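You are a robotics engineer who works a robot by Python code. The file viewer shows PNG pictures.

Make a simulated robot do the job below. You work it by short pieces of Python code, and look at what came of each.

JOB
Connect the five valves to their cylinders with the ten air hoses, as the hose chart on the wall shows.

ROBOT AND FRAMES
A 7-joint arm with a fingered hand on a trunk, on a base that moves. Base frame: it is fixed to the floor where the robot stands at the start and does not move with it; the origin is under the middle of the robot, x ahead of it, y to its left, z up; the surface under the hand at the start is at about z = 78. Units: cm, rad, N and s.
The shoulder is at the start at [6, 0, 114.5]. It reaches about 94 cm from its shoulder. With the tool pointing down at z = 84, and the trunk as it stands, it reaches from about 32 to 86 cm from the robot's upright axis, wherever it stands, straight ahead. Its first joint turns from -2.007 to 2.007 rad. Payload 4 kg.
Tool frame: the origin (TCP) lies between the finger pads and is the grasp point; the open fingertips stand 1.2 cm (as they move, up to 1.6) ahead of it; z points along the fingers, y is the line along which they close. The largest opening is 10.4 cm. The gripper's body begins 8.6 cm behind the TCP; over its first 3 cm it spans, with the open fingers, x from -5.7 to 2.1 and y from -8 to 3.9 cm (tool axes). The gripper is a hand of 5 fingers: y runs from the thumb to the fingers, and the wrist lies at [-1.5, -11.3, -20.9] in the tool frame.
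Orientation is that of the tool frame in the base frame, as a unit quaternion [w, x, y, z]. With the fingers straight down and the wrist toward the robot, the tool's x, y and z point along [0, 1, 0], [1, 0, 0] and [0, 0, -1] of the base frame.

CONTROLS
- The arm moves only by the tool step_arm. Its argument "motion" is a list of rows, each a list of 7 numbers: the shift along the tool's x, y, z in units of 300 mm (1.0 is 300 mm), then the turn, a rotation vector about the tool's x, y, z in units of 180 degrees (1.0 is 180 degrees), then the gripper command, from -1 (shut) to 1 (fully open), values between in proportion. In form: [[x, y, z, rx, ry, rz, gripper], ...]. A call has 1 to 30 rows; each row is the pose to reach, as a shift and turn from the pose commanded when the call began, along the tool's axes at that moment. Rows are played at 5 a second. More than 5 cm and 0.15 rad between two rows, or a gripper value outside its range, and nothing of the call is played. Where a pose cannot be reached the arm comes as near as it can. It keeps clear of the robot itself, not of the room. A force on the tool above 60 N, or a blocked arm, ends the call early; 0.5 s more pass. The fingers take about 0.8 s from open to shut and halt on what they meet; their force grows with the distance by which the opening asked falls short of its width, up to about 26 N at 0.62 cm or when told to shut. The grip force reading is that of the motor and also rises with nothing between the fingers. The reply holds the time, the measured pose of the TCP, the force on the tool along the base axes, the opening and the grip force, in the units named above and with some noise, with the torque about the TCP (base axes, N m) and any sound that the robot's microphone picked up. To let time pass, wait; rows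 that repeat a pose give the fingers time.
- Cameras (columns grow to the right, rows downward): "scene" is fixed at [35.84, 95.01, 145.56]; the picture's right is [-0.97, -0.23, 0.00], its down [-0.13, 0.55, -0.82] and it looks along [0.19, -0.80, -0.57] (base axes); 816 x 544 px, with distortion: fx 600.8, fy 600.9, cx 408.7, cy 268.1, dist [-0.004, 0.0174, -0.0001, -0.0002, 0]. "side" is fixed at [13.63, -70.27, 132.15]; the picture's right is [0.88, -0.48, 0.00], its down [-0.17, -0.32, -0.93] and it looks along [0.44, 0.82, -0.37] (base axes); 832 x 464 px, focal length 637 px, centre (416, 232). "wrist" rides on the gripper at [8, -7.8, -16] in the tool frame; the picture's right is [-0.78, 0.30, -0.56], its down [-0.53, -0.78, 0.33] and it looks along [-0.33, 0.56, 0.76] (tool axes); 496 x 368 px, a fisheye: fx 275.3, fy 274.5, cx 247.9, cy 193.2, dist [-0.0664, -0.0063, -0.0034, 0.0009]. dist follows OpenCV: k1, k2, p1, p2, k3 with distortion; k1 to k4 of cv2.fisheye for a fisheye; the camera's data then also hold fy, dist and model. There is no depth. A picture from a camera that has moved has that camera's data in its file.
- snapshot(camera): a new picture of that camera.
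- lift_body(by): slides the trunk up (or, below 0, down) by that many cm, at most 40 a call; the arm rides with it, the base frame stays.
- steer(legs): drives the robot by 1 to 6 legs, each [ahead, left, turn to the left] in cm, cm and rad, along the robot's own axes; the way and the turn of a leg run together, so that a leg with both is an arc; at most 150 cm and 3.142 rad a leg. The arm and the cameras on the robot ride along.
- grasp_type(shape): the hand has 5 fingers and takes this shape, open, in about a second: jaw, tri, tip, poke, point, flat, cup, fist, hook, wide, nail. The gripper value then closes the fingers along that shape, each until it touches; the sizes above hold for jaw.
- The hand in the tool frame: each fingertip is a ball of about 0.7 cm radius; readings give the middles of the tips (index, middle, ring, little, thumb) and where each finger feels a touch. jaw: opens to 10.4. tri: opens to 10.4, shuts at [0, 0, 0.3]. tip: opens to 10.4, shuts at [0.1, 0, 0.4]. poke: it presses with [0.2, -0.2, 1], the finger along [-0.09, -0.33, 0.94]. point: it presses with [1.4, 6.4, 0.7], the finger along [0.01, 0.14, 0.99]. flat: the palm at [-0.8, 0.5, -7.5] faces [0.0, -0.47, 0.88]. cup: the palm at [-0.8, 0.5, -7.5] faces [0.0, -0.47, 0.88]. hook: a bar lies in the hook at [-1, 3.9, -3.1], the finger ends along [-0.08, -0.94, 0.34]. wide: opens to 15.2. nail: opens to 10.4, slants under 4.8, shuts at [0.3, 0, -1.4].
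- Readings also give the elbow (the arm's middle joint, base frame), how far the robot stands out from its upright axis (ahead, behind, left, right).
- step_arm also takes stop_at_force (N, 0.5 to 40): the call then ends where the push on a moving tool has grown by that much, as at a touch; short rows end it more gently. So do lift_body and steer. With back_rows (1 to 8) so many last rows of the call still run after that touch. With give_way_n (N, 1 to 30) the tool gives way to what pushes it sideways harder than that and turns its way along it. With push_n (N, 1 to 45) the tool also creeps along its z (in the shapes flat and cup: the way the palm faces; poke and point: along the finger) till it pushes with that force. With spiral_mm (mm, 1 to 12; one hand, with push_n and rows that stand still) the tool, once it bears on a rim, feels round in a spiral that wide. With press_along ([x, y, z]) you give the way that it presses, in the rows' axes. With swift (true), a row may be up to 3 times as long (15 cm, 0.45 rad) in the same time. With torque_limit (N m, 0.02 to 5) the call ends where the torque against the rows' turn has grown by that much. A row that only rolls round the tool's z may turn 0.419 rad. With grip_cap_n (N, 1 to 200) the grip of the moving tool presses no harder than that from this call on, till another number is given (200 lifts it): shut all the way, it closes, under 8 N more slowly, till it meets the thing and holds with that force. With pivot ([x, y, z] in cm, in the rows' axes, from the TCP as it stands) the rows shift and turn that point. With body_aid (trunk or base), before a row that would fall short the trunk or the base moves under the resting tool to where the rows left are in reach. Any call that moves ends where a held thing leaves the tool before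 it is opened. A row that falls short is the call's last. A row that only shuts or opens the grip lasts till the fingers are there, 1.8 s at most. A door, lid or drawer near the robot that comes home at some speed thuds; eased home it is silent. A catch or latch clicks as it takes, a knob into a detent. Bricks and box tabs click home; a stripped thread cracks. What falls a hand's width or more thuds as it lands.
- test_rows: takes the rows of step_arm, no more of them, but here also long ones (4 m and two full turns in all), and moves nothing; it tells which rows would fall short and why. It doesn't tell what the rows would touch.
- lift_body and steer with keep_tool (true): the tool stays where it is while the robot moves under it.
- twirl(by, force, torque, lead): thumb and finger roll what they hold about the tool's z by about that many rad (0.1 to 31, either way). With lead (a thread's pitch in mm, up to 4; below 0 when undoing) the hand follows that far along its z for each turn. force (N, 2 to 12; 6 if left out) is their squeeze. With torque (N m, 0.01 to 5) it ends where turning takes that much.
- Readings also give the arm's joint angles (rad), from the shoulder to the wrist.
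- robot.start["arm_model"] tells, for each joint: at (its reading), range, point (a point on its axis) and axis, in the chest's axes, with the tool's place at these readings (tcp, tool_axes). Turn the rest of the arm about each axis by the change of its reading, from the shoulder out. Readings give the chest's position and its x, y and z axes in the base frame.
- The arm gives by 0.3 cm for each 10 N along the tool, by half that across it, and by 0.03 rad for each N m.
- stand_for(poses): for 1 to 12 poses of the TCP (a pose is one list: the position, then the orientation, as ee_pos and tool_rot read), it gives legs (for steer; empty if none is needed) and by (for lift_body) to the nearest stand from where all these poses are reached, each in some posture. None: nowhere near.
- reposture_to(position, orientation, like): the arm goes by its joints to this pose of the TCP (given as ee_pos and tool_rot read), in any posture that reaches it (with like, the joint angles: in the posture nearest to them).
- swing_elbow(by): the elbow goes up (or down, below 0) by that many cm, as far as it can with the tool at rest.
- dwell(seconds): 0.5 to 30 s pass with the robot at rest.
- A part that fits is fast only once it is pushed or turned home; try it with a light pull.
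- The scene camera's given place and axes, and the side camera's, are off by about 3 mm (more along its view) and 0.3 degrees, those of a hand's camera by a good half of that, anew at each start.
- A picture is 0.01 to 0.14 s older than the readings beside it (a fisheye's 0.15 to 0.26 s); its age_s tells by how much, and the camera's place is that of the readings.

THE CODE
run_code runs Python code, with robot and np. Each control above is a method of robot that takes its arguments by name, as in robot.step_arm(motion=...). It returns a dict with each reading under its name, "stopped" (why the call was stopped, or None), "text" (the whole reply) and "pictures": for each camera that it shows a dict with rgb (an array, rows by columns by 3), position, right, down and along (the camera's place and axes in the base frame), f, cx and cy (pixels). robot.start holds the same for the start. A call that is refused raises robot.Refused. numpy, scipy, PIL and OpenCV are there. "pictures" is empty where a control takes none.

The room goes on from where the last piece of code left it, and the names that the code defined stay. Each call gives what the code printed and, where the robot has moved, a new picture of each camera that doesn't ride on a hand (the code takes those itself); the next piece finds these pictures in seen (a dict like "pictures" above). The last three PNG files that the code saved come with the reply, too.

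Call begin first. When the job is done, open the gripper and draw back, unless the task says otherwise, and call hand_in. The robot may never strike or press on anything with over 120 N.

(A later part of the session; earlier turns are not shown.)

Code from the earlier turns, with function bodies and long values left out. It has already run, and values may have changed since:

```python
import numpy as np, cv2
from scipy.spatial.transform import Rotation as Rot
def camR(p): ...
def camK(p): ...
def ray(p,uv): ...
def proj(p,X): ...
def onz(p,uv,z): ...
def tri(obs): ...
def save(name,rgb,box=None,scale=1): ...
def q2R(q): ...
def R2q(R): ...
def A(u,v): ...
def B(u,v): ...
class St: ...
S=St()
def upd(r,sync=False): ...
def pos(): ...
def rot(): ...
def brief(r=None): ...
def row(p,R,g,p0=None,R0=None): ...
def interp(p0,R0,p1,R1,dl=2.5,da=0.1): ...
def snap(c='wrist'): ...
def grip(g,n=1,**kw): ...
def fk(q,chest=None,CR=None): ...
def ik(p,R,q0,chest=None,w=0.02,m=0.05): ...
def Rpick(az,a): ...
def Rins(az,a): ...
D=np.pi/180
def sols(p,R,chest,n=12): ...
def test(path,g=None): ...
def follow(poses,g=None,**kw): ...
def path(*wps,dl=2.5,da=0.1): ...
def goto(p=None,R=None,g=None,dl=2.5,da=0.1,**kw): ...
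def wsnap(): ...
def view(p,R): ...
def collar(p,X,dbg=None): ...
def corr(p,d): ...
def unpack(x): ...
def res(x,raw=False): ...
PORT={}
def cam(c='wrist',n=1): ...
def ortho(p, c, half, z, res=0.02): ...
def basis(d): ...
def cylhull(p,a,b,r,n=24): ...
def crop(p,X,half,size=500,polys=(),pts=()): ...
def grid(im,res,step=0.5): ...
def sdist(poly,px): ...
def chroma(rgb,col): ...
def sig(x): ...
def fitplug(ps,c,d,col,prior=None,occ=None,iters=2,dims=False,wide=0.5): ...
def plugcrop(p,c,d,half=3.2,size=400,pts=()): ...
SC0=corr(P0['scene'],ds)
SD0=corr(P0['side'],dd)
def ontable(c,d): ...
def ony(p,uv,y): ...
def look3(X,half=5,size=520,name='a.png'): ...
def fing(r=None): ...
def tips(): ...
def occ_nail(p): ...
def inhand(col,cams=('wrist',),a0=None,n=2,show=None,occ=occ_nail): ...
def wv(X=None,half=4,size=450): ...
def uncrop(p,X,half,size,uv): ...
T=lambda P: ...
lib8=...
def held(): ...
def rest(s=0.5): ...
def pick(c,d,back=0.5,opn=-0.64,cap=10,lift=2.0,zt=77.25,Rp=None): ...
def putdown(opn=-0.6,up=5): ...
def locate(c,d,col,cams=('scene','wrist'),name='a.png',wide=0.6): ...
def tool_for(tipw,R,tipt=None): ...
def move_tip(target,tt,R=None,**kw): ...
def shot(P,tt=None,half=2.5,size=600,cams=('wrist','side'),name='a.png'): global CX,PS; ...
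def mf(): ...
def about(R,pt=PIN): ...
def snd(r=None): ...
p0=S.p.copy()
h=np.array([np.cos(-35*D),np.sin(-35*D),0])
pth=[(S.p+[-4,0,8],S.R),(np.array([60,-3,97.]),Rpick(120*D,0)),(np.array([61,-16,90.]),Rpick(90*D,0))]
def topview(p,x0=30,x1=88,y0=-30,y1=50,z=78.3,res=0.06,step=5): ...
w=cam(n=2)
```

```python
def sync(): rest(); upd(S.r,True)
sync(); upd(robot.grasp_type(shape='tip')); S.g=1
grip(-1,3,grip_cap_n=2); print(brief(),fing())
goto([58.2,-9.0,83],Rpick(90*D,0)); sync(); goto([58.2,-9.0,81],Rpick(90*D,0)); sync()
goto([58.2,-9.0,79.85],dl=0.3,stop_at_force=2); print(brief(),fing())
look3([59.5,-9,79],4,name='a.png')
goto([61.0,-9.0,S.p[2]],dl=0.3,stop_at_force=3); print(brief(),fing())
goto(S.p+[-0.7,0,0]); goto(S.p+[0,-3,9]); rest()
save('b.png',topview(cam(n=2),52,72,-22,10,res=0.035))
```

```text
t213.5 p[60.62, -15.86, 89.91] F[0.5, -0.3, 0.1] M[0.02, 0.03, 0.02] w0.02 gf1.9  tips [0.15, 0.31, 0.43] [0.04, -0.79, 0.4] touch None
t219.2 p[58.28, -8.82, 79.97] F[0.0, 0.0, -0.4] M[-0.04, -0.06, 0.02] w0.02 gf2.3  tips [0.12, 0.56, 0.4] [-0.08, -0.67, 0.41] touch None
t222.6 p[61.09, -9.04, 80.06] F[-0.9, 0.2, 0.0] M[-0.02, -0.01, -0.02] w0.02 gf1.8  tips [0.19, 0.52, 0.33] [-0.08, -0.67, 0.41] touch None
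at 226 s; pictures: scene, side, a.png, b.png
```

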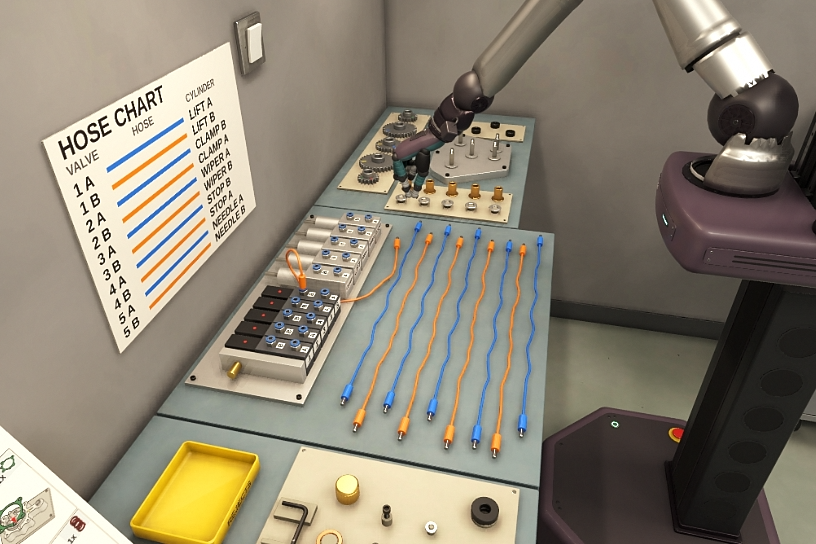

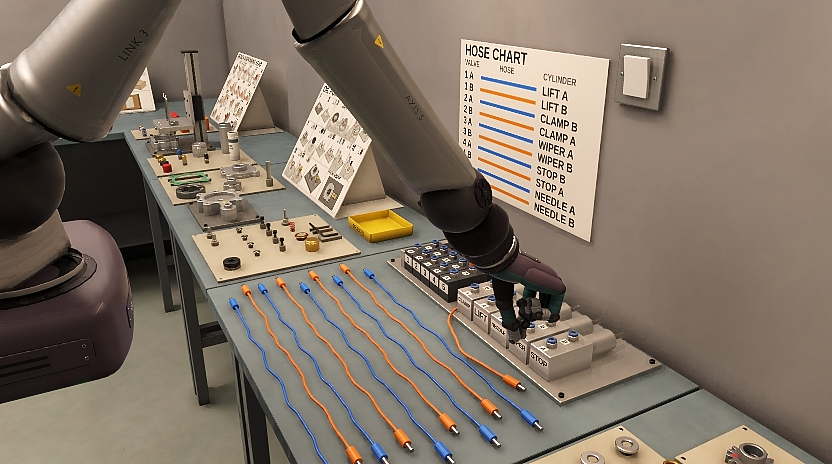

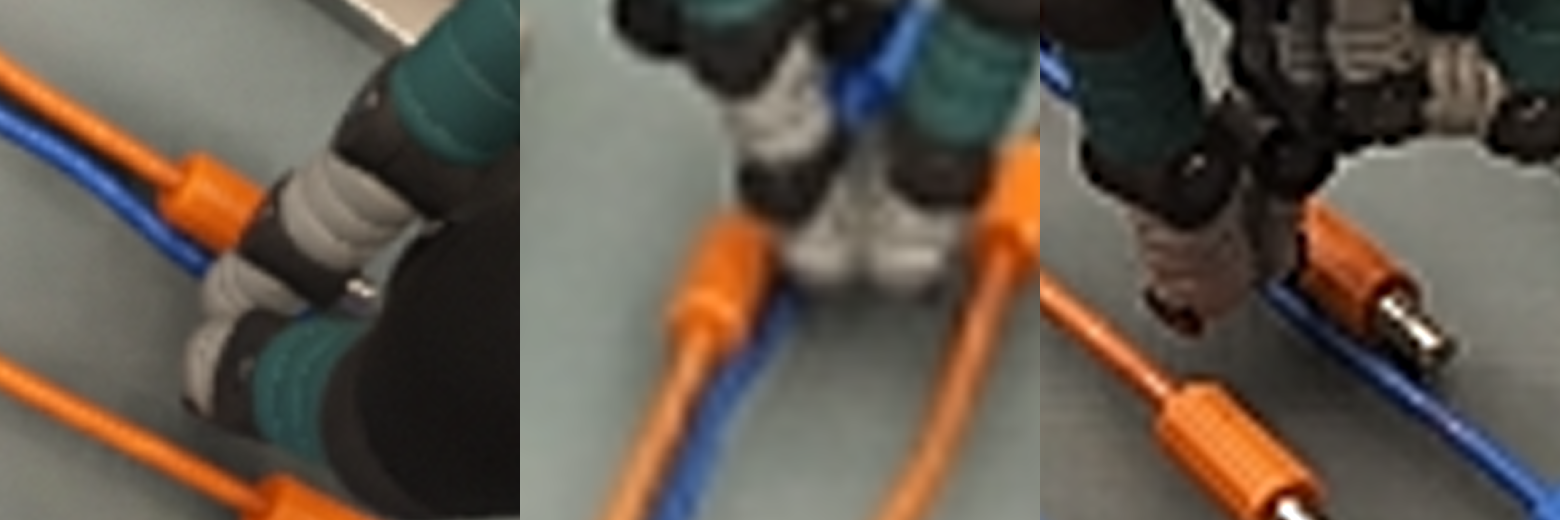

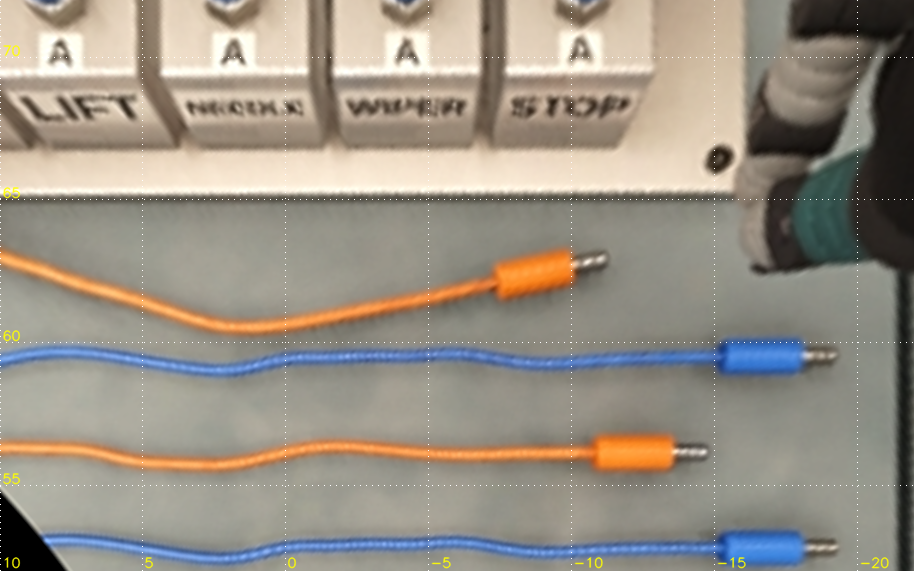

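```python
c,d=locate([62.4,-8.7,78.5],[0.19,-0.98,0],'o',name=None)
az=np.arctan2(d[1],d[0])
def cage(c,azh,tilt=0,opn=-0.66,cap=2.5):
    Rp=Rpick(azh,tilt); pp=np.array(c)-0.38*Rp[:,2]; pp[2]=79.2+abs(np.sin(tilt))*0.3
    grip(opn,2); goto(pp+[0,0,5],Rp); sync(); goto(pp+[0,0,1.8],Rp); sync()
    goto(pp+[0,0,-0.4],Rp,dl=0.25,stop_at_force=2); print('down',brief(),fing())
    goto(S.p+[0,0,0.1]); grip(-1,3,grip_cap_n=cap); print('caged',brief(),fing())
cage(c,az+np.pi,-10*D)
z=S.p[2]
ok=follow(path(([62.0,-7.5,z],Rpick(az+np.pi+40*D,-10*D)),([61.7,-6.5,z],Rpick(185*D,-10*D)),dl=0.5,da=0.07),stop_at_force=5); print(ok,brief(),fing())
grip(-0.66,3); goto(S.p+[0,0,4],dl=1); goto(S.p+[2,0,6]); rest()
save('b.png',topview(cam(n=2),52,72,-22,10,res=0.035))
```

```text
plug [62.345 -8.648 78.472] [ 0.203 -0.979  0.007] az -78 q 0.12
!! follow ended: ep 0.40 er 0.008 t235.5 p[62.33, -8.41, 79.21] F[-0.7, -0.4, 0.1] M[0.01, -0.01, -0.01] w1.78 gf0.1 STOP stopped in row 9: the force on the tool changed by as much as was asked; the commanded pose now lies on the row's line, as far along as the tool got
down t235.5 p[62.33, -8.41, 79.21] F[-0.7, -0.4, 0.1] M[0.01, -0.01, -0.01] w1.78 gf0.1 STOP stopped in row 9: the force on the tool changed by as much as was asked; the commanded pose now lies on the row's line, as far along as the tool got tips [-0.01, 1.46, 0.47] [0.02, -1.7, 0.33] touch None
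caged t237.4 p[62.44, -8.47, 79.39] F[0.2, 0.2, 2.0] M[0.05, 0.02, -0.04] w0.48 gf2.2  tips [0.06, 0.9, 0.44] [0.08, -1.06, 0.3] touch [[0.11, 0.62, 0.6], None, None, None, [0.06, -0.63, 0.7]]
True t242.4 p[61.78, -6.64, 79.5] F[0.2, -0.1, 3.5] M[0.01, 0.0, 0.02] w0.49 gf2.6  tips [0.06, 1.12, 0.45] [0.08, -1.06, 0.3] touch [[0.13, 0.6, 0.54], None, None, None, [-0.06, -0.48, 0.73]]
at 247 s; pictures: scene, side, b.png
```

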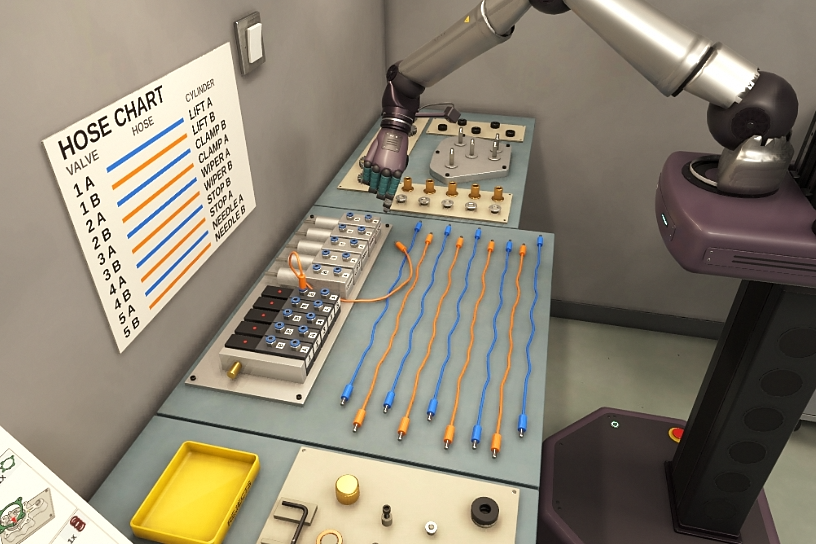

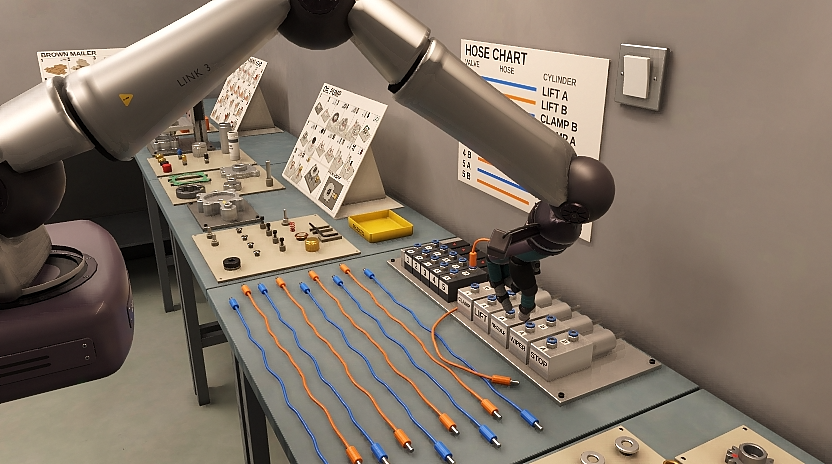

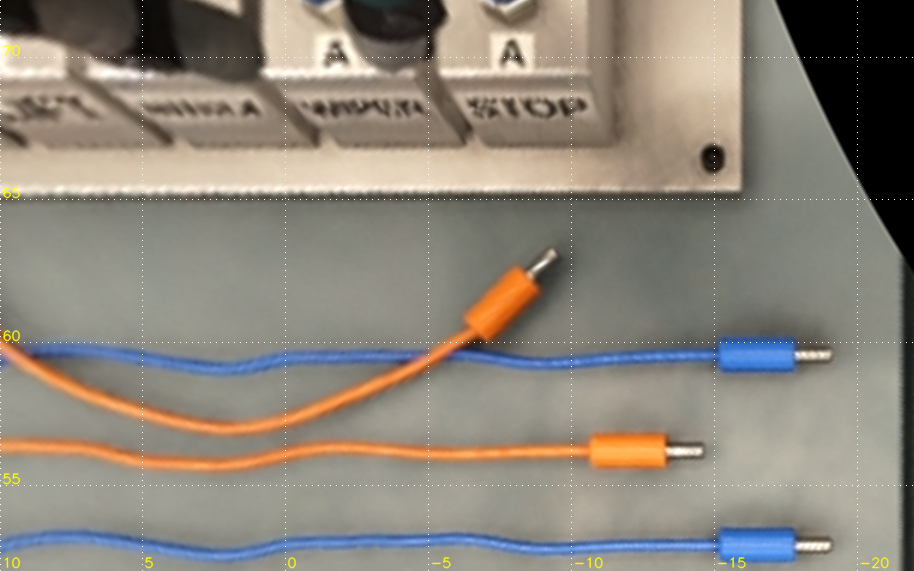

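```python
c,d=locate([61.3,-7.6,78.5],[0.73,-0.68,0],'o',name=None)
az=np.arctan2(d[1],d[0])
pth=[(np.array([60,-6,92.]),Rpick(100*D,0)),(np.array([60,-6,92.]),Rpick(20*D,0)),(np.array([c[0],c[1],87.]),Rpick(az,0))]
print(test(pth+[(np.array([c[0],c[1],77.2]),Rpick(az,0))])['text'])
ok=follow(path(*pth)); sync(); print(brief(),S.r['joint angles'],S.r['elbow'])
if ok:
    cage(c,az,0)
    z=S.p[2]
    ok=follow(path(([62.6,-5.5,z],Rpick(az+30*D,0)),([62.4,-2.5,z],Rpick(15*D,0)),dl=0.5,da=0.07),stop_at_force=5); print(ok,brief(),fing())
    grip(-0.66,3); goto(S.p+[0,0,4],dl=1); goto(S.p+[-3,0,6]); rest()
    save('b.png',topview(cam(n=2),52,72,-20,12,res=0.035))
```

```text
plug [61.332 -7.699 78.478] [ 0.67  -0.737  0.089] az -48 q 0.13
every row is in reach
fingertips at the last pose, as now bent (base frame): [[60.2, -8.9, 76.8], [61.2, -7.0, 82.0], [60.2, -5.5, 82.9], [59.5, -4.6, 83.5], [62.7, -6.7, 76.9]]
t257.4 p[61.51, -7.87, 87.0] F[0.0, 0.7, 0.5] M[0.01, -0.02, 0.02] w1.67 gf0.0  [-0.117, 1.244, -0.246, 0.89, -0.194, 1.508, 2.44] [38.79, 4.04, 125.85]
!! follow ended: ep 0.40 er 0.003 t263.3 p[61.33, -7.58, 79.18] F[0.1, 0.6, 0.0] M[0.01, -0.02, -0.02] w1.67 gf0.2 STOP stopped in row 9: the force on the tool changed by as much as was asked; the commanded pose now lies on the row's line, as far along as the tool got
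down t263.3 p[61.33, -7.58, 79.18] F[0.1, 0.6, 0.0] M[0.01, -0.02, -0.02] w1.67 gf0.2 STOP stopped in row 9: the force on the tool changed by as much as was asked; the commanded pose now lies on the row's line, as far along as the tool got tips [-0.02, 1.59, 0.41] [0.04, -1.7, 0.31] touch None
caged t264.8 p[61.4, -7.47, 79.28] F[-0.2, -0.9, -0.8] M[0.04, 0.0, 0.0] w0.78 gf2.3  tips [0.11, 1.03, 0.38] [0.02, -1.2, 0.27] touch [[0.07, 0.57, 0.47], None, None, None, [0.1, -0.64, 0.48]]
True t268.9 p[62.5, -2.53, 79.32] F[-0.9, -1.1, 0.6] M[0.02, 0.02, 0.0] w0.79 gf2.2  tips [0.11, 1.03, 0.38] [0.0, -1.08, 0.32] touch [[0.13, 0.62, 0.44], None, None, None, [-0.01, -0.63, 0.47]]
at 273 s; pictures: scene, side, b.png
```

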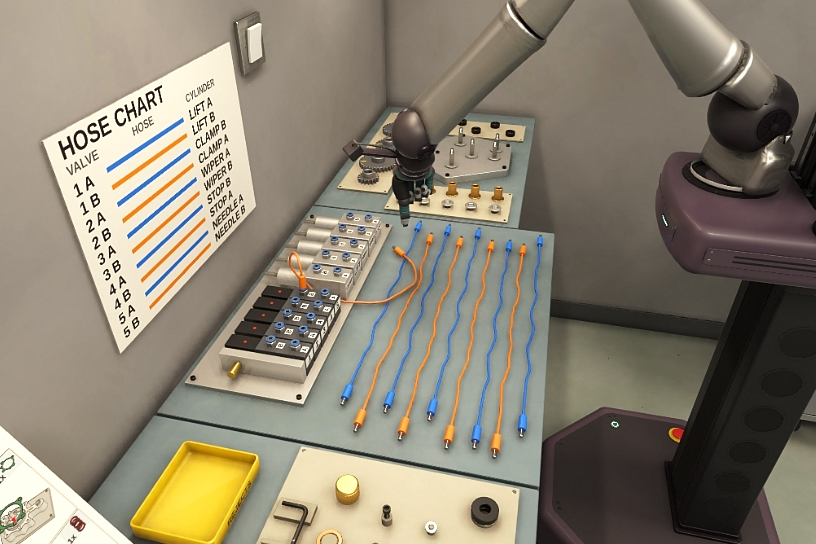

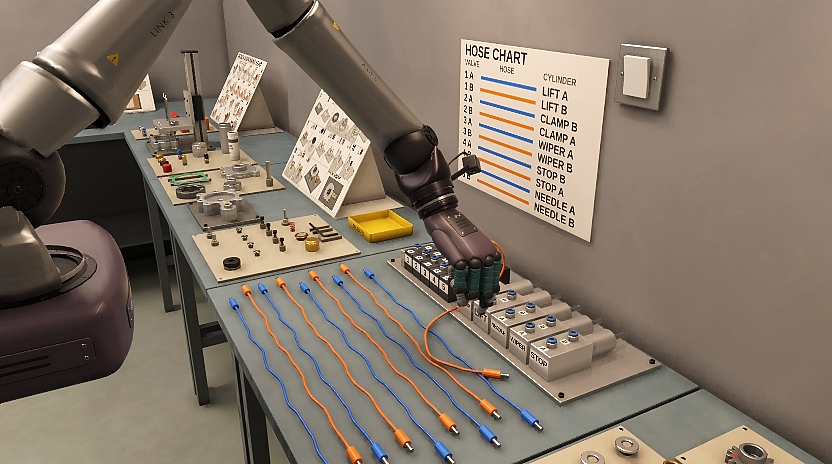

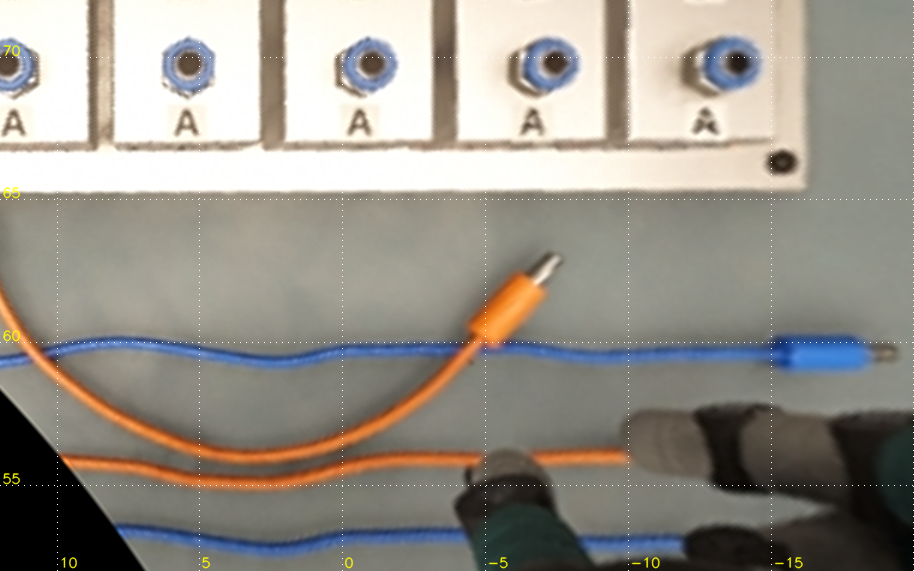

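```python
ps=[cam(k,3) for k in ('scene','side','wrist')]
c,d,q=fitplug(ps,[61,-5.8,78.7],[0.73,-0.68,-0.1],'o',iters=3); print(c,d,q)
c2,d2,q=fitplug(ps[:2],c,d,'o',iters=2); print(c2,d2,q)
save('a.png',np.hstack([plugcrop(p,c,d,4,500) for p in ps]))
```

```text
[61.173 -5.596 78.507] [ 0.724 -0.69  -0.002] 0.11156379409139826
[61.185 -5.635 78.517] [ 0.721 -0.693 -0.   ] 0.11703610686508858
at 273 s; pictures: a.png
```

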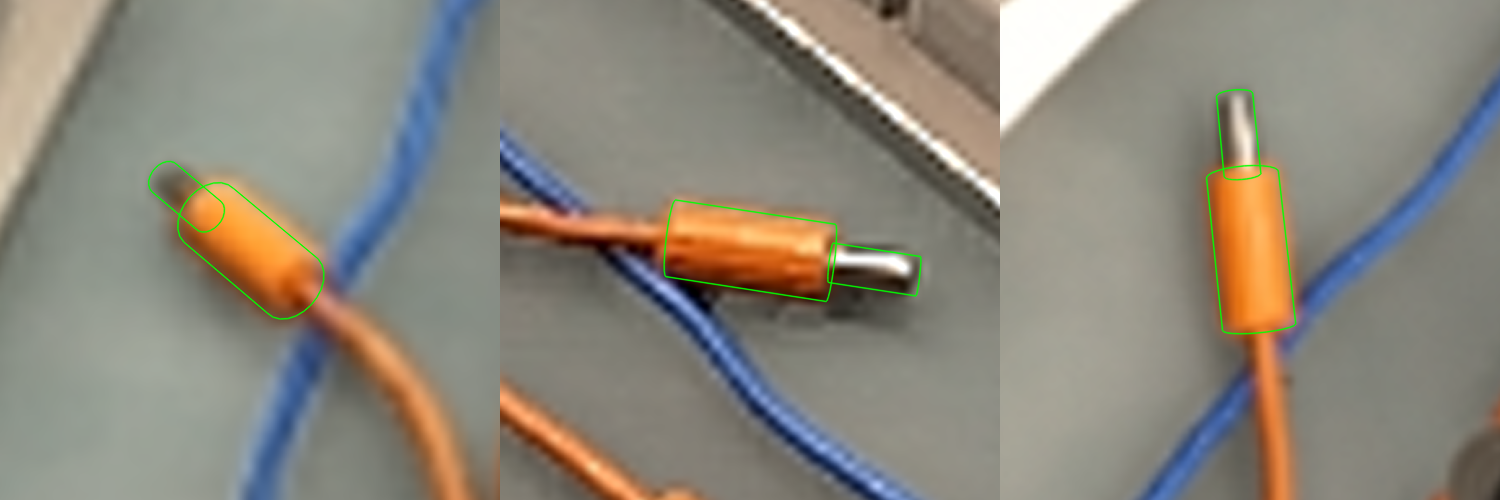

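```python
def nudge(p0,p1,R,z=79.32,up=7):
    grip(-1,2,grip_cap_n=2)
    goto([p0[0],p0[1],83],R); sync(); goto([p0[0],p0[1],81],R); sync()
    goto([p0[0],p0[1],z],R,dl=0.3,stop_at_force=2); print('nudge from',brief())
    goto([p1[0],p1[1],S.p[2]],dl=0.35,stop_at_force=4); print('to',brief())
    v=np.array(p0[:2])-p1[:2]; v=v/np.linalg.norm(v)*0.5
    goto(S.p+[v[0],v[1],0.5]); goto(S.p+[0,0,up],dl=1.5); rest()
nudge([61.4,-9.4],[58.3,-9.0],Rpick(-50*D,0))
goto(S.p+[-2,2,3]); rest()
save('b.png',topview(cam(n=2),52,72,-20,12,res=0.035))
```

```text
nudge from t281.3 p[61.42, -9.36, 79.29] F[1.2, 0.4, 0.5] M[-0.01, 0.0, 0.01] w0.02 gf2.2 
to t284.2 p[58.18, -9.0, 79.25] F[0.9, -1.0, 1.1] M[0.02, -0.03, 0.03] w0.02 gf1.5
at 290 s; pictures: scene, side, b.png
```

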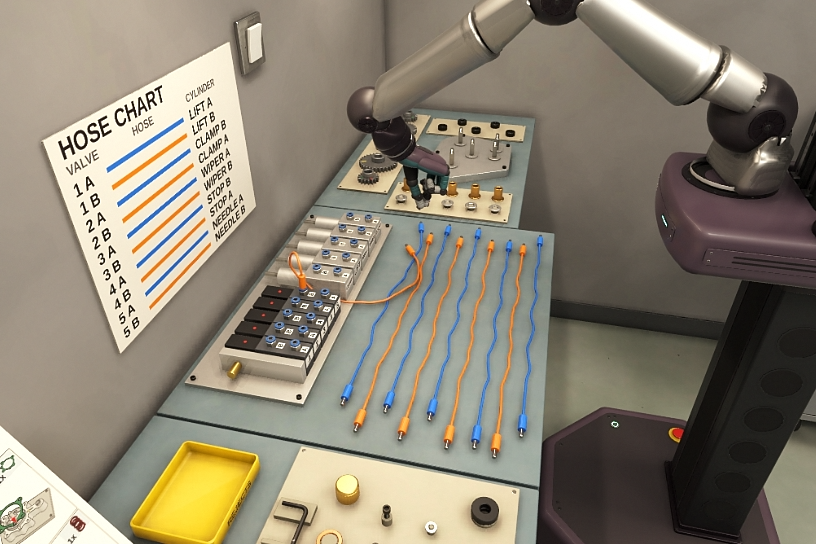

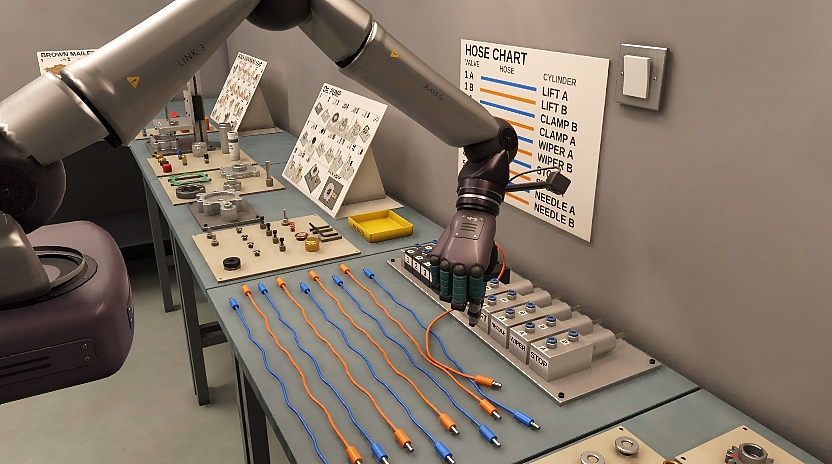

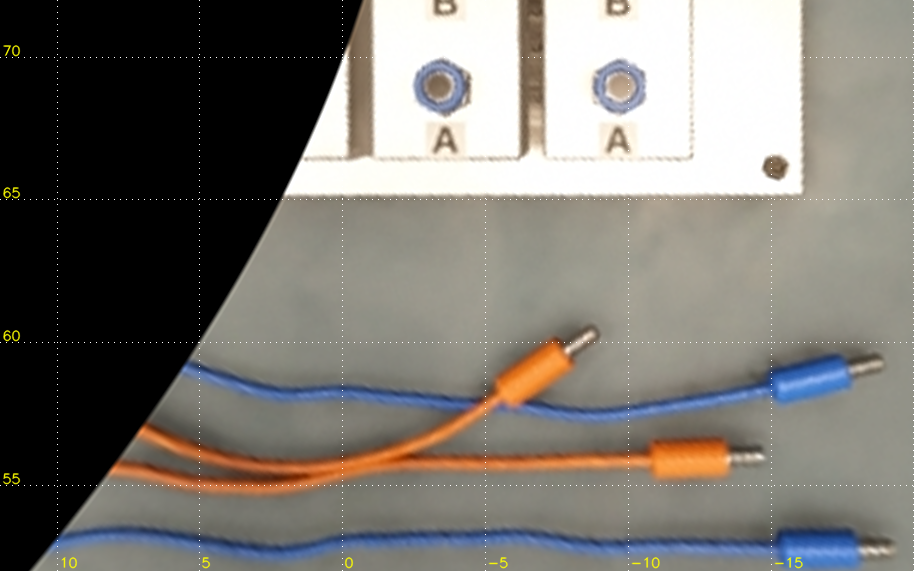

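```python
c,d=locate([59.0,-6.7,78.5],[0.53,-0.85,0],'o',name=None)
n=np.array([-d[1],d[0],0])
p0=c-1.8*n-0.2*d
nudge(p0,p0+[3.0,-0.2,0],Rpick(-60*D,0),z=79.85)
goto(S.p+[-2,2,3]); rest()
save('b.png',topview(cam(n=2),52,72,-20,12,res=0.035))
```

```text
plug [59.072 -6.744 78.519] [ 0.547 -0.837  0.   ] az -57 q 0.12
nudge from t298.2 p[57.48, -7.43, 79.79] F[0.5, -1.0, 0.3] M[-0.02, -0.01, -0.02] w0.02 gf2.2 
to t300.6 p[60.27, -7.73, 79.9] F[-0.7, -0.3, -0.2] M[-0.02, 0.0, 0.04] w0.02 gf1.9
at 305 s; pictures: scene, side, b.png
```

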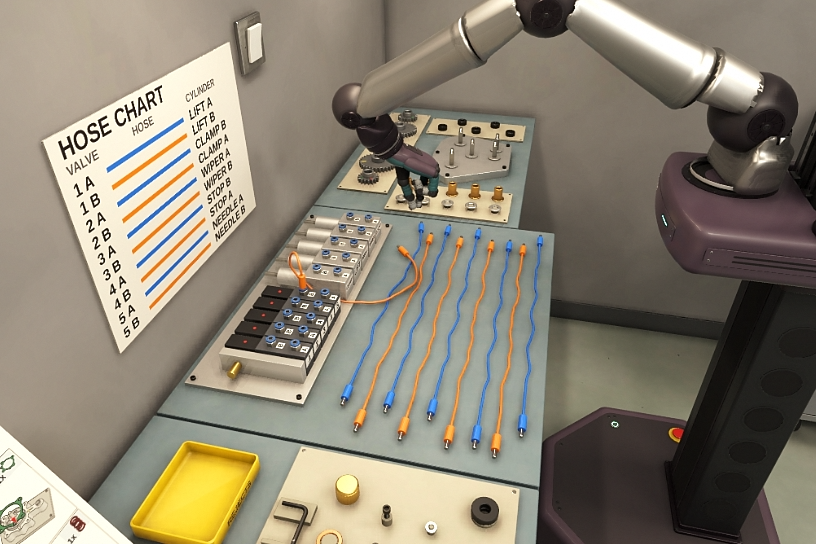

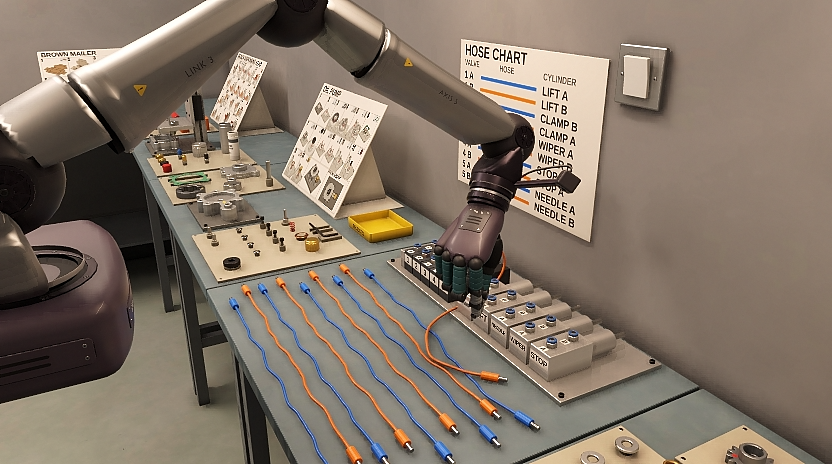

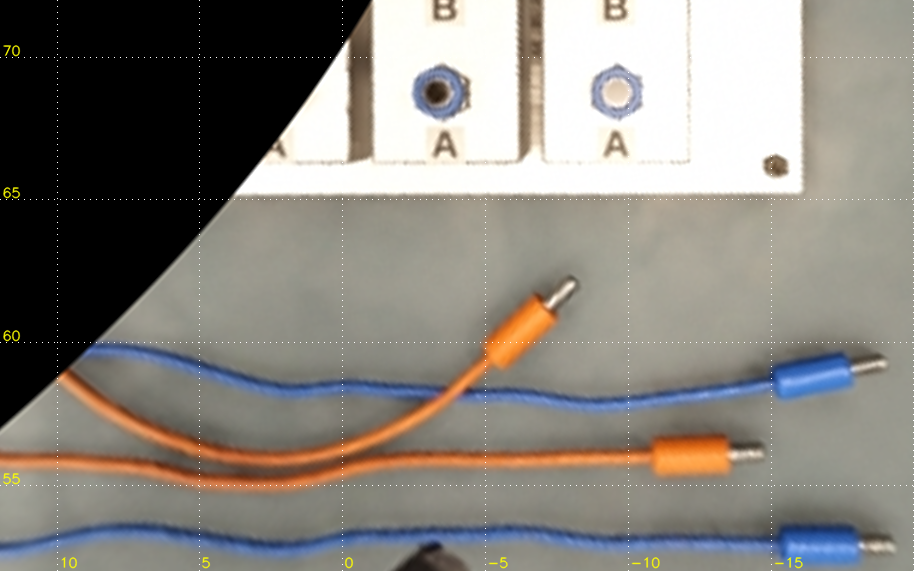

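```python
upd(robot.grasp_type(shape='nail')); S.g=1; grip(-0.66,3,grip_cap_n=200); sync()
c,d=locate([60.4,-6.2,78.5],[0.68,-0.73,0],'o',name=None)
lib8=lib8.replace("rest(); err=pp+[0,0,2.3]-pos(); err[2]=0\n    goto(pp+err*0.7+[0,0,-0.35],dl=0.25","sync()\n    goto(pp+[0,0,1.6],Rp); goto(pp+[0,0,-0.35],dl=0.25").replace("if not goto(pp+[0,0,2.3],Rp): return False","sync()\n    if not goto(pp+[0,0,2.6],Rp): return False")
exec(lib8)
ok=pick(c,d,back=0.6,opn=-0.66); print(ok,S.r['joint angles'])
look3(pos()+[0,0,1.2],5);
```

```text
plug [60.459 -6.224 78.447] [ 0.676 -0.737  0.009] az -47 q 0.11
!! follow ended: ep 0.49 er 0.006 t316.6 p[59.84, -5.59, 77.39] F[0.5, 0.5, 0.7] M[-0.04, 0.03, 0.0] w1.73 gf0.1 STOP stopped in row 8: the force on the tool changed by as much as was asked; the commanded pose now lies on the row's line, as far along as the tool got
down t316.6 p[59.84, -5.59, 77.39] F[0.5, 0.5, 0.7] M[-0.04, 0.03, 0.0] w1.73 gf0.1 STOP stopped in row 8: the force on the tool changed by as much as was asked; the commanded pose now lies on the row's line, as far along as the tool got tips [0.33, 1.65, -1.36] [0.32, -1.71, -1.55] touch None
shut t318.3 p[59.82, -5.62, 77.41] F[0.1, -1.3, 2.8] M[-0.01, 0.05, 0.02] w0.78 gf4.8  tips [0.45, 0.99, -1.45] [0.34, -1.34, -1.55] touch [[0.34, 0.43, -1.32], None, None, None, [0.39, -0.66, -1.35]]
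up t320.3 p[59.74, -5.59, 79.27] F[-0.3, -0.4, -1.0] M[0.0, -0.03, 0.01] w0.64 gf10.3  tips [0.3, 0.88, -1.37] [0.15, -1.21, -1.61] touch [[0.32, 0.57, -1.2], None, None, None, [0.34, -0.58, -1.58]]
True [-0.173, 1.354, -0.269, 0.927, -0.134, 1.379, 2.508]
at 320 s; pictures: scene, side, a.png
```

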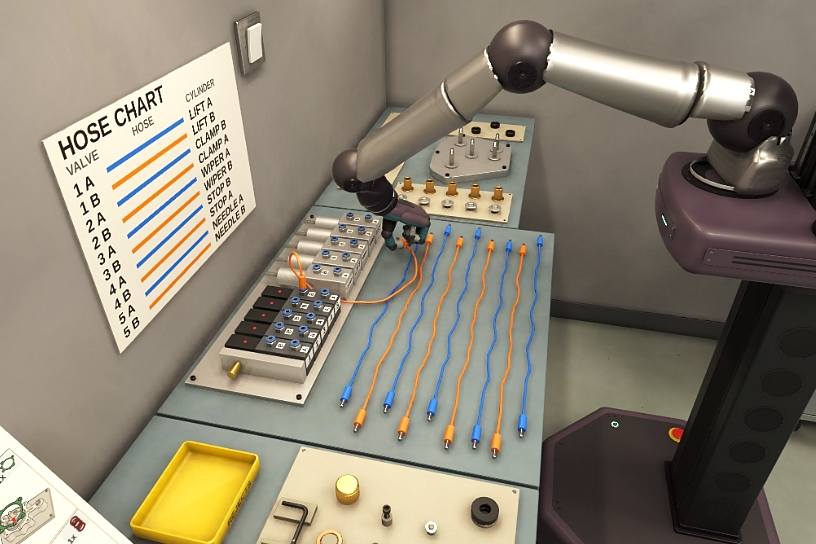

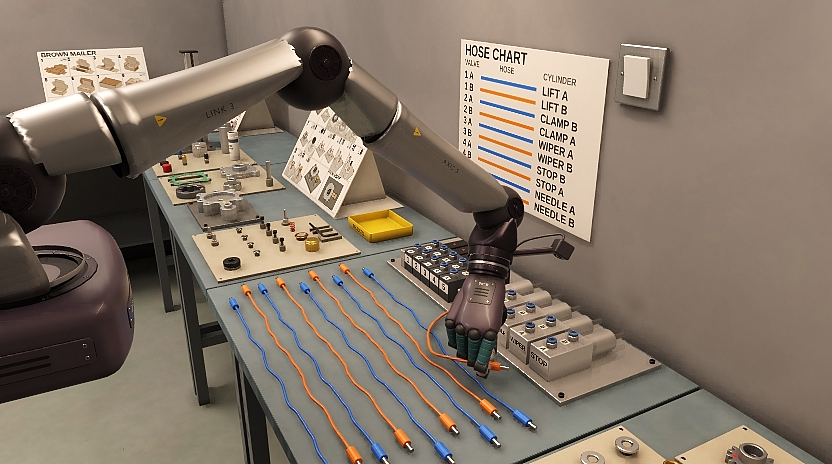

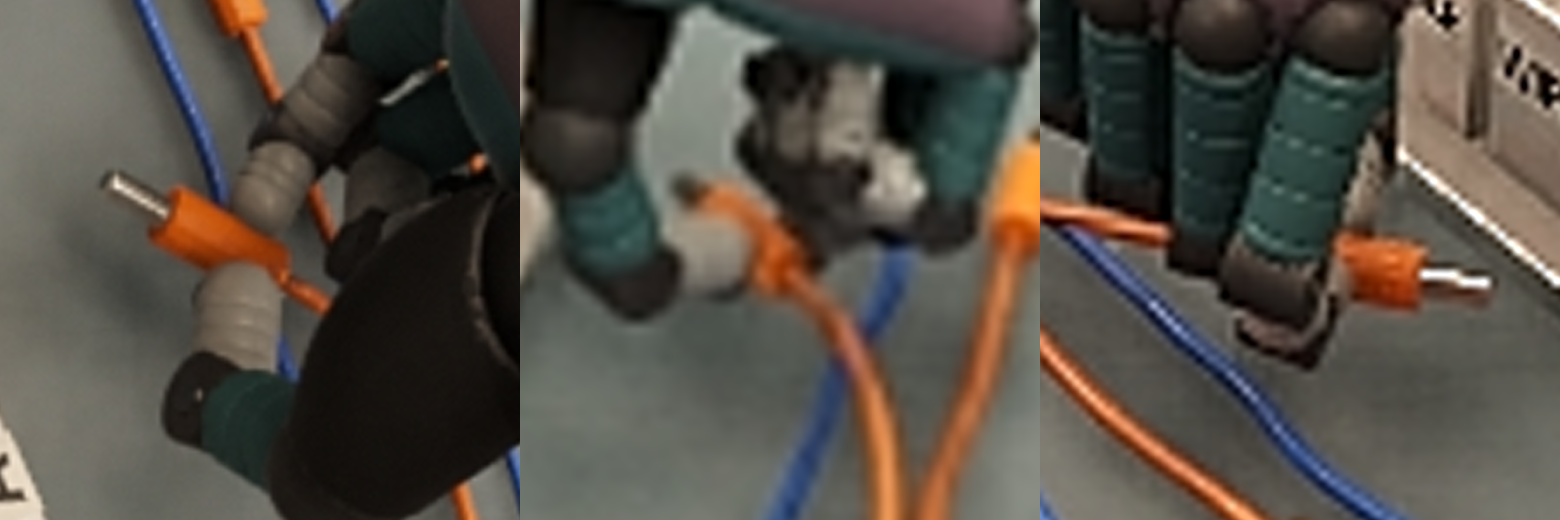

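```python
def simq(poses,q=None):
    q=np.array(S.r['joint angles']) if q is None else q; out=[]
    for p,R in poses:
        q,e=ik(p,R,q,w=0.05); out.append((q,e))
    return out
def slerp(R0,R1,f): return R0@Rot.from_rotvec(Rot.from_matrix(R0.T@R1).as_rotvec()*f).as_matrix()
Ri=Rins(10*D,8*D); R1=S.R
rv=Rot.from_matrix(Ri@R1.T).as_rotvec(); print(rv,np.linalg.norm(rv)/D)
for f in (0.25,0.5,0.75): print(f,slerp(R1,Ri,f).T.round(2).tolist())
pth=[(np.array([59,-4,90.]),R1),(np.array([60,-2,104.]),slerp(R1,Ri,0.35)),(np.array([68,0,116.]),slerp(R1,Ri,0.75)),(np.array([81,1,114.]),Ri),(np.array([81,1,97.]),Ri),(tool_for(PORT['NB']+[0,0,5],Ri),Ri),(tool_for(PORT['NB']+[0,0,-1],Ri),Ri)]
print(test(pth)['text'])
pp=path(*pth,dl=5,da=0.25)
for (p,R),(q,e) in zip(pp,simq(pp)): print(p.round(0),q.round(2),round(e,2),fk(q)[2][3].round(0))
```

```text
[ 1.598 -0.544 -1.697] 137.1458783111726
0.25 [[0.33, -0.91, -0.27], [-0.92, -0.24, -0.31], [0.21, 0.35, -0.91]]
0.5 [[0.02, -0.8, -0.59], [-0.86, 0.29, -0.42], [0.51, 0.52, -0.68]]
0.75 [[-0.16, -0.47, -0.87], [-0.58, 0.76, -0.31], [0.8, 0.45, -0.39]]
every row is in reach
fingertips at the last pose, as now bent (base frame): [[72.4, 1.9, 86.0], [68.5, 0.0, 87.9], [68.1, -0.3, 89.6], [67.8, -0.5, 90.9], [72.6, -0.2, 86.3]]
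[60. -5. 83.] [-0.19  1.27 -0.27  0.98 -0.14  1.41  2.5 ] 0.0 [ 39.   6. 125.]
[59. -5. 86.] [-0.2   1.2  -0.28  1.02 -0.14  1.45  2.49] 0.0 [ 38.   7. 127.]
[59. -4. 90.] [-0.22  1.12 -0.28  1.05 -0.15  1.49  2.48] 0.0 [ 37.   7. 130.]
[59. -4. 94.] [-0.14  1.04 -0.25  1.06 -0.03  1.53  2.5 ] 0.0 [ 36.   4. 132.]
[60. -3. 97.] [-0.06  0.96 -0.21  1.07  0.1   1.56  2.52] 0.0 [ 35.   2. 135.]
[ 60.  -2. 100.] [ 0.01  0.88 -0.18  1.09  0.24  1.59  2.56] 0.0 [ 33.  -0. 137.]
[ 60.  -2. 104.] [ 0.09  0.81 -0.15  1.13  0.38  1.59  2.61] 0.0 [ 31.  -2. 139.]
[ 62.  -2. 107.] [ 0.17  0.79 -0.11  1.12  0.55  1.59  2.67] 0.0 [ 31.  -4. 139.]
[ 64.  -1. 110.] [ 0.23  0.76 -0.07  1.14  0.72  1.54  2.74] 0.0 [ 30.  -5. 140.]
[ 66.  -0. 113.] [ 0.29  0.72 -0.03  1.19  0.9   1.47  2.78] 0.0 [ 28.  -6. 141.]
[ 68.   0. 116.] [0.33 0.68 0.01 1.26 1.08 1.37 2.81] 0.0 [ 27.  -7. 142.]
[ 72.   0. 115.] [0.34 0.76 0.05 1.24 1.25 1.25 2.8 ] 0.0 [ 29.  -8. 140.]
[ 77.   1. 115.] [0.34 0.84 0.11 1.22 1.43 1.12 2.76] 0.0 [ 31.  -9. 138.]
[ 81.   1. 114.] [0.34 0.93 0.18 1.17 1.62 1.   2.68] 0.0 [ 33.  -9. 136.]
[ 81.   1. 110.] [0.34 1.   0.19 1.17 1.65 1.01 2.6 ] 0.0 [ 34. -10. 134.]
[ 81.   1. 106.] [0.35 1.08 0.2  1.16 1.67 1.01 2.52] 0.0 [ 35. -10. 131.]
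[ 81.   1. 101.] [0.35 1.17 0.2  1.14 1.69 1.02 2.45] 0.0 [ 36. -11. 128.]
[81.  1. 97.] [0.35 1.26 0.2  1.09 1.7  1.03 2.4 ] 0.0 [ 37. -11. 125.]
[78.  1. 95.] [0.38 1.24 0.21 1.23 1.74 1.06 2.26] 0.0 [ 37. -12. 126.]
[74.  1. 92.] [0.41 1.24 0.22 1.35 1.77 1.1  2.14] 0.0 [ 37. -13. 126.]
[74.  1. 89.] [0.41 1.32 0.21 1.3  1.77 1.11 2.11] 0.0 [ 37. -13. 123.]
[74.  1. 86.] [0.4  1.4  0.21 1.24 1.77 1.12 2.1 ] 0.0 [ 38. -13. 121.]
at 320 s; pictures: scene, side
```

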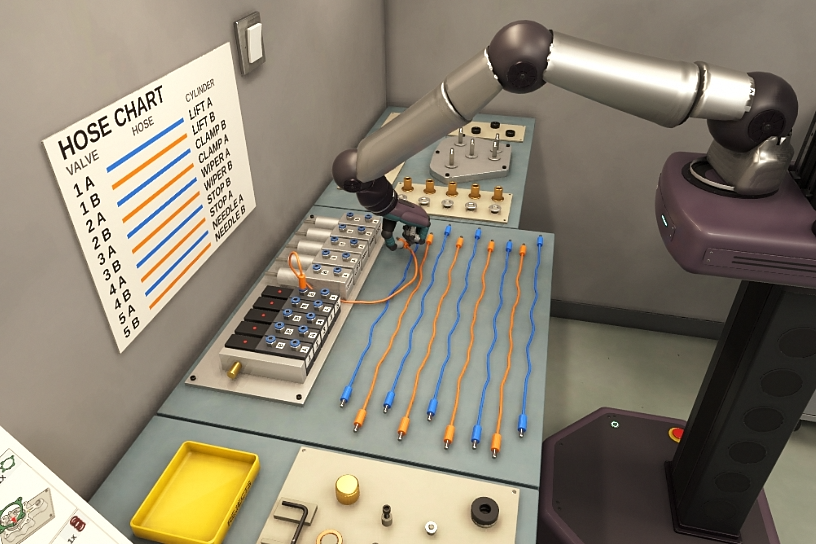

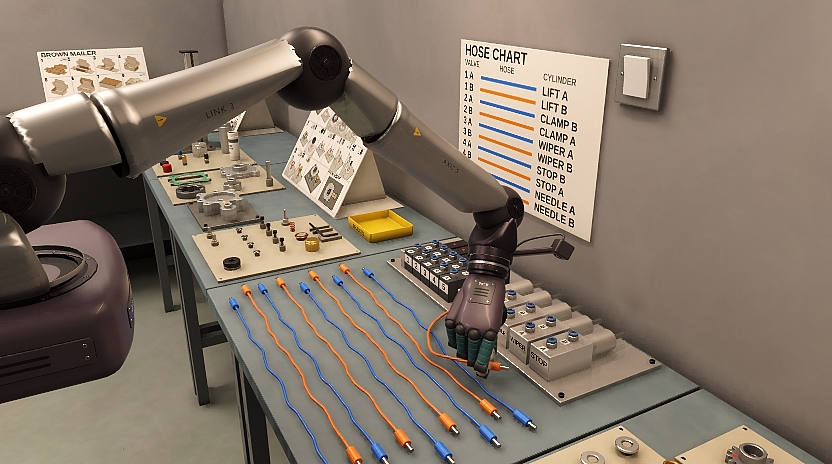

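```python
print('switch',tri([(SC0,(256,42)),(SD0,(636,77))]))
ok=follow(path(*pth[:2],(np.array([66,1,113.]),slerp(R1,Ri,0.75)),(np.array([70,2,114.]),Ri),dl=2,da=0.07)); rest(); print(ok,brief(),fing(),S.r['joint angles'])
```

```text
switch (array([ 85.568,  -3.372, 119.266]), [0.03, 0.03])
True t330.1 p[69.8, 2.11, 113.86] F[0.3, -0.6, 0.3] M[-0.01, 0.02, 0.0] w0.56 gf10.2  tips [0.55, 0.94, -1.5] [0.28, -1.19, -1.52] touch [[0.4, 0.37, -1.21], None, None, None, [0.26, -0.75, -1.32]] [0.417, 0.672, 0.197, 1.658, 1.747, 1.063, 2.426]
at 330 s; pictures: scene, side
```

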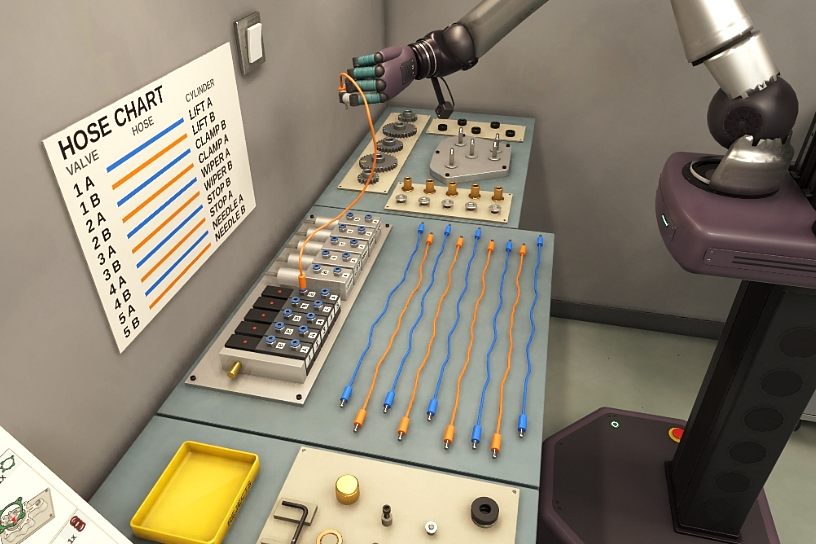

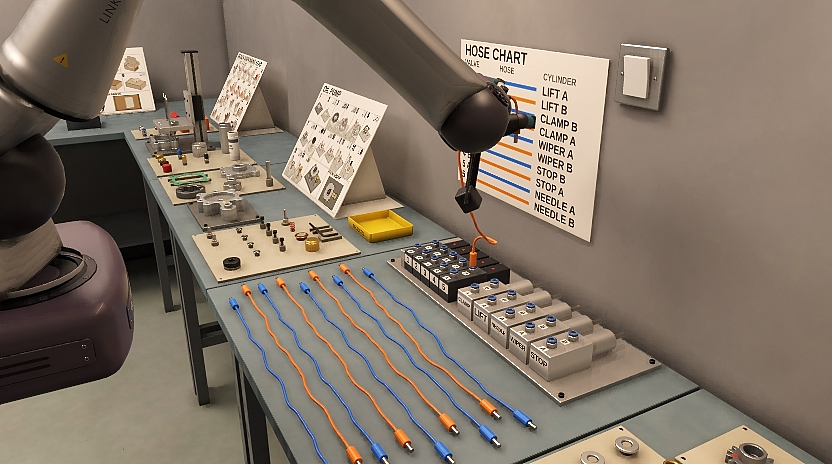

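```python
def both(n=1):
    a=cam('scene');b=cam('side')
    return np.hstack([cv2.resize(a['rgb'][90:400,200:480],None,fx=1.5,fy=1.5,interpolation=cv2.INTER_CUBIC),cv2.resize(b['rgb'][110:420,360:640],None,fx=1.5,fy=1.5,interpolation=cv2.INTER_CUBIC)])
ims=[]
for p in [(79,2,109),(80,2,102)]:
    goto(p,dl=2); rest(); print(brief(),fing()); ims.append(both())
save('a.png',np.hstack(ims))
```

```text
t332.5 p[78.78, 2.1, 108.69] F[-0.4, -0.5, -0.2] M[-0.01, -0.01, 0.0] w0.56 gf9.5  tips [0.55, 0.94, -1.5] [0.28, -1.19, -1.52] touch [[0.43, 0.34, -1.17], None, None, None, [0.33, -0.71, -1.22]]
t334.2 p[79.89, 2.01, 101.78] F[-0.4, -0.8, 0.3] M[0.01, -0.01, -0.01] w0.56 gf10.0  tips [0.55, 0.94, -1.5] [0.28, -1.19, -1.52] touch [[0.4, 0.35, -1.2], None, None, None, [0.24, -0.67, -1.33]]
at 334 s; pictures: scene, side, a.png
```

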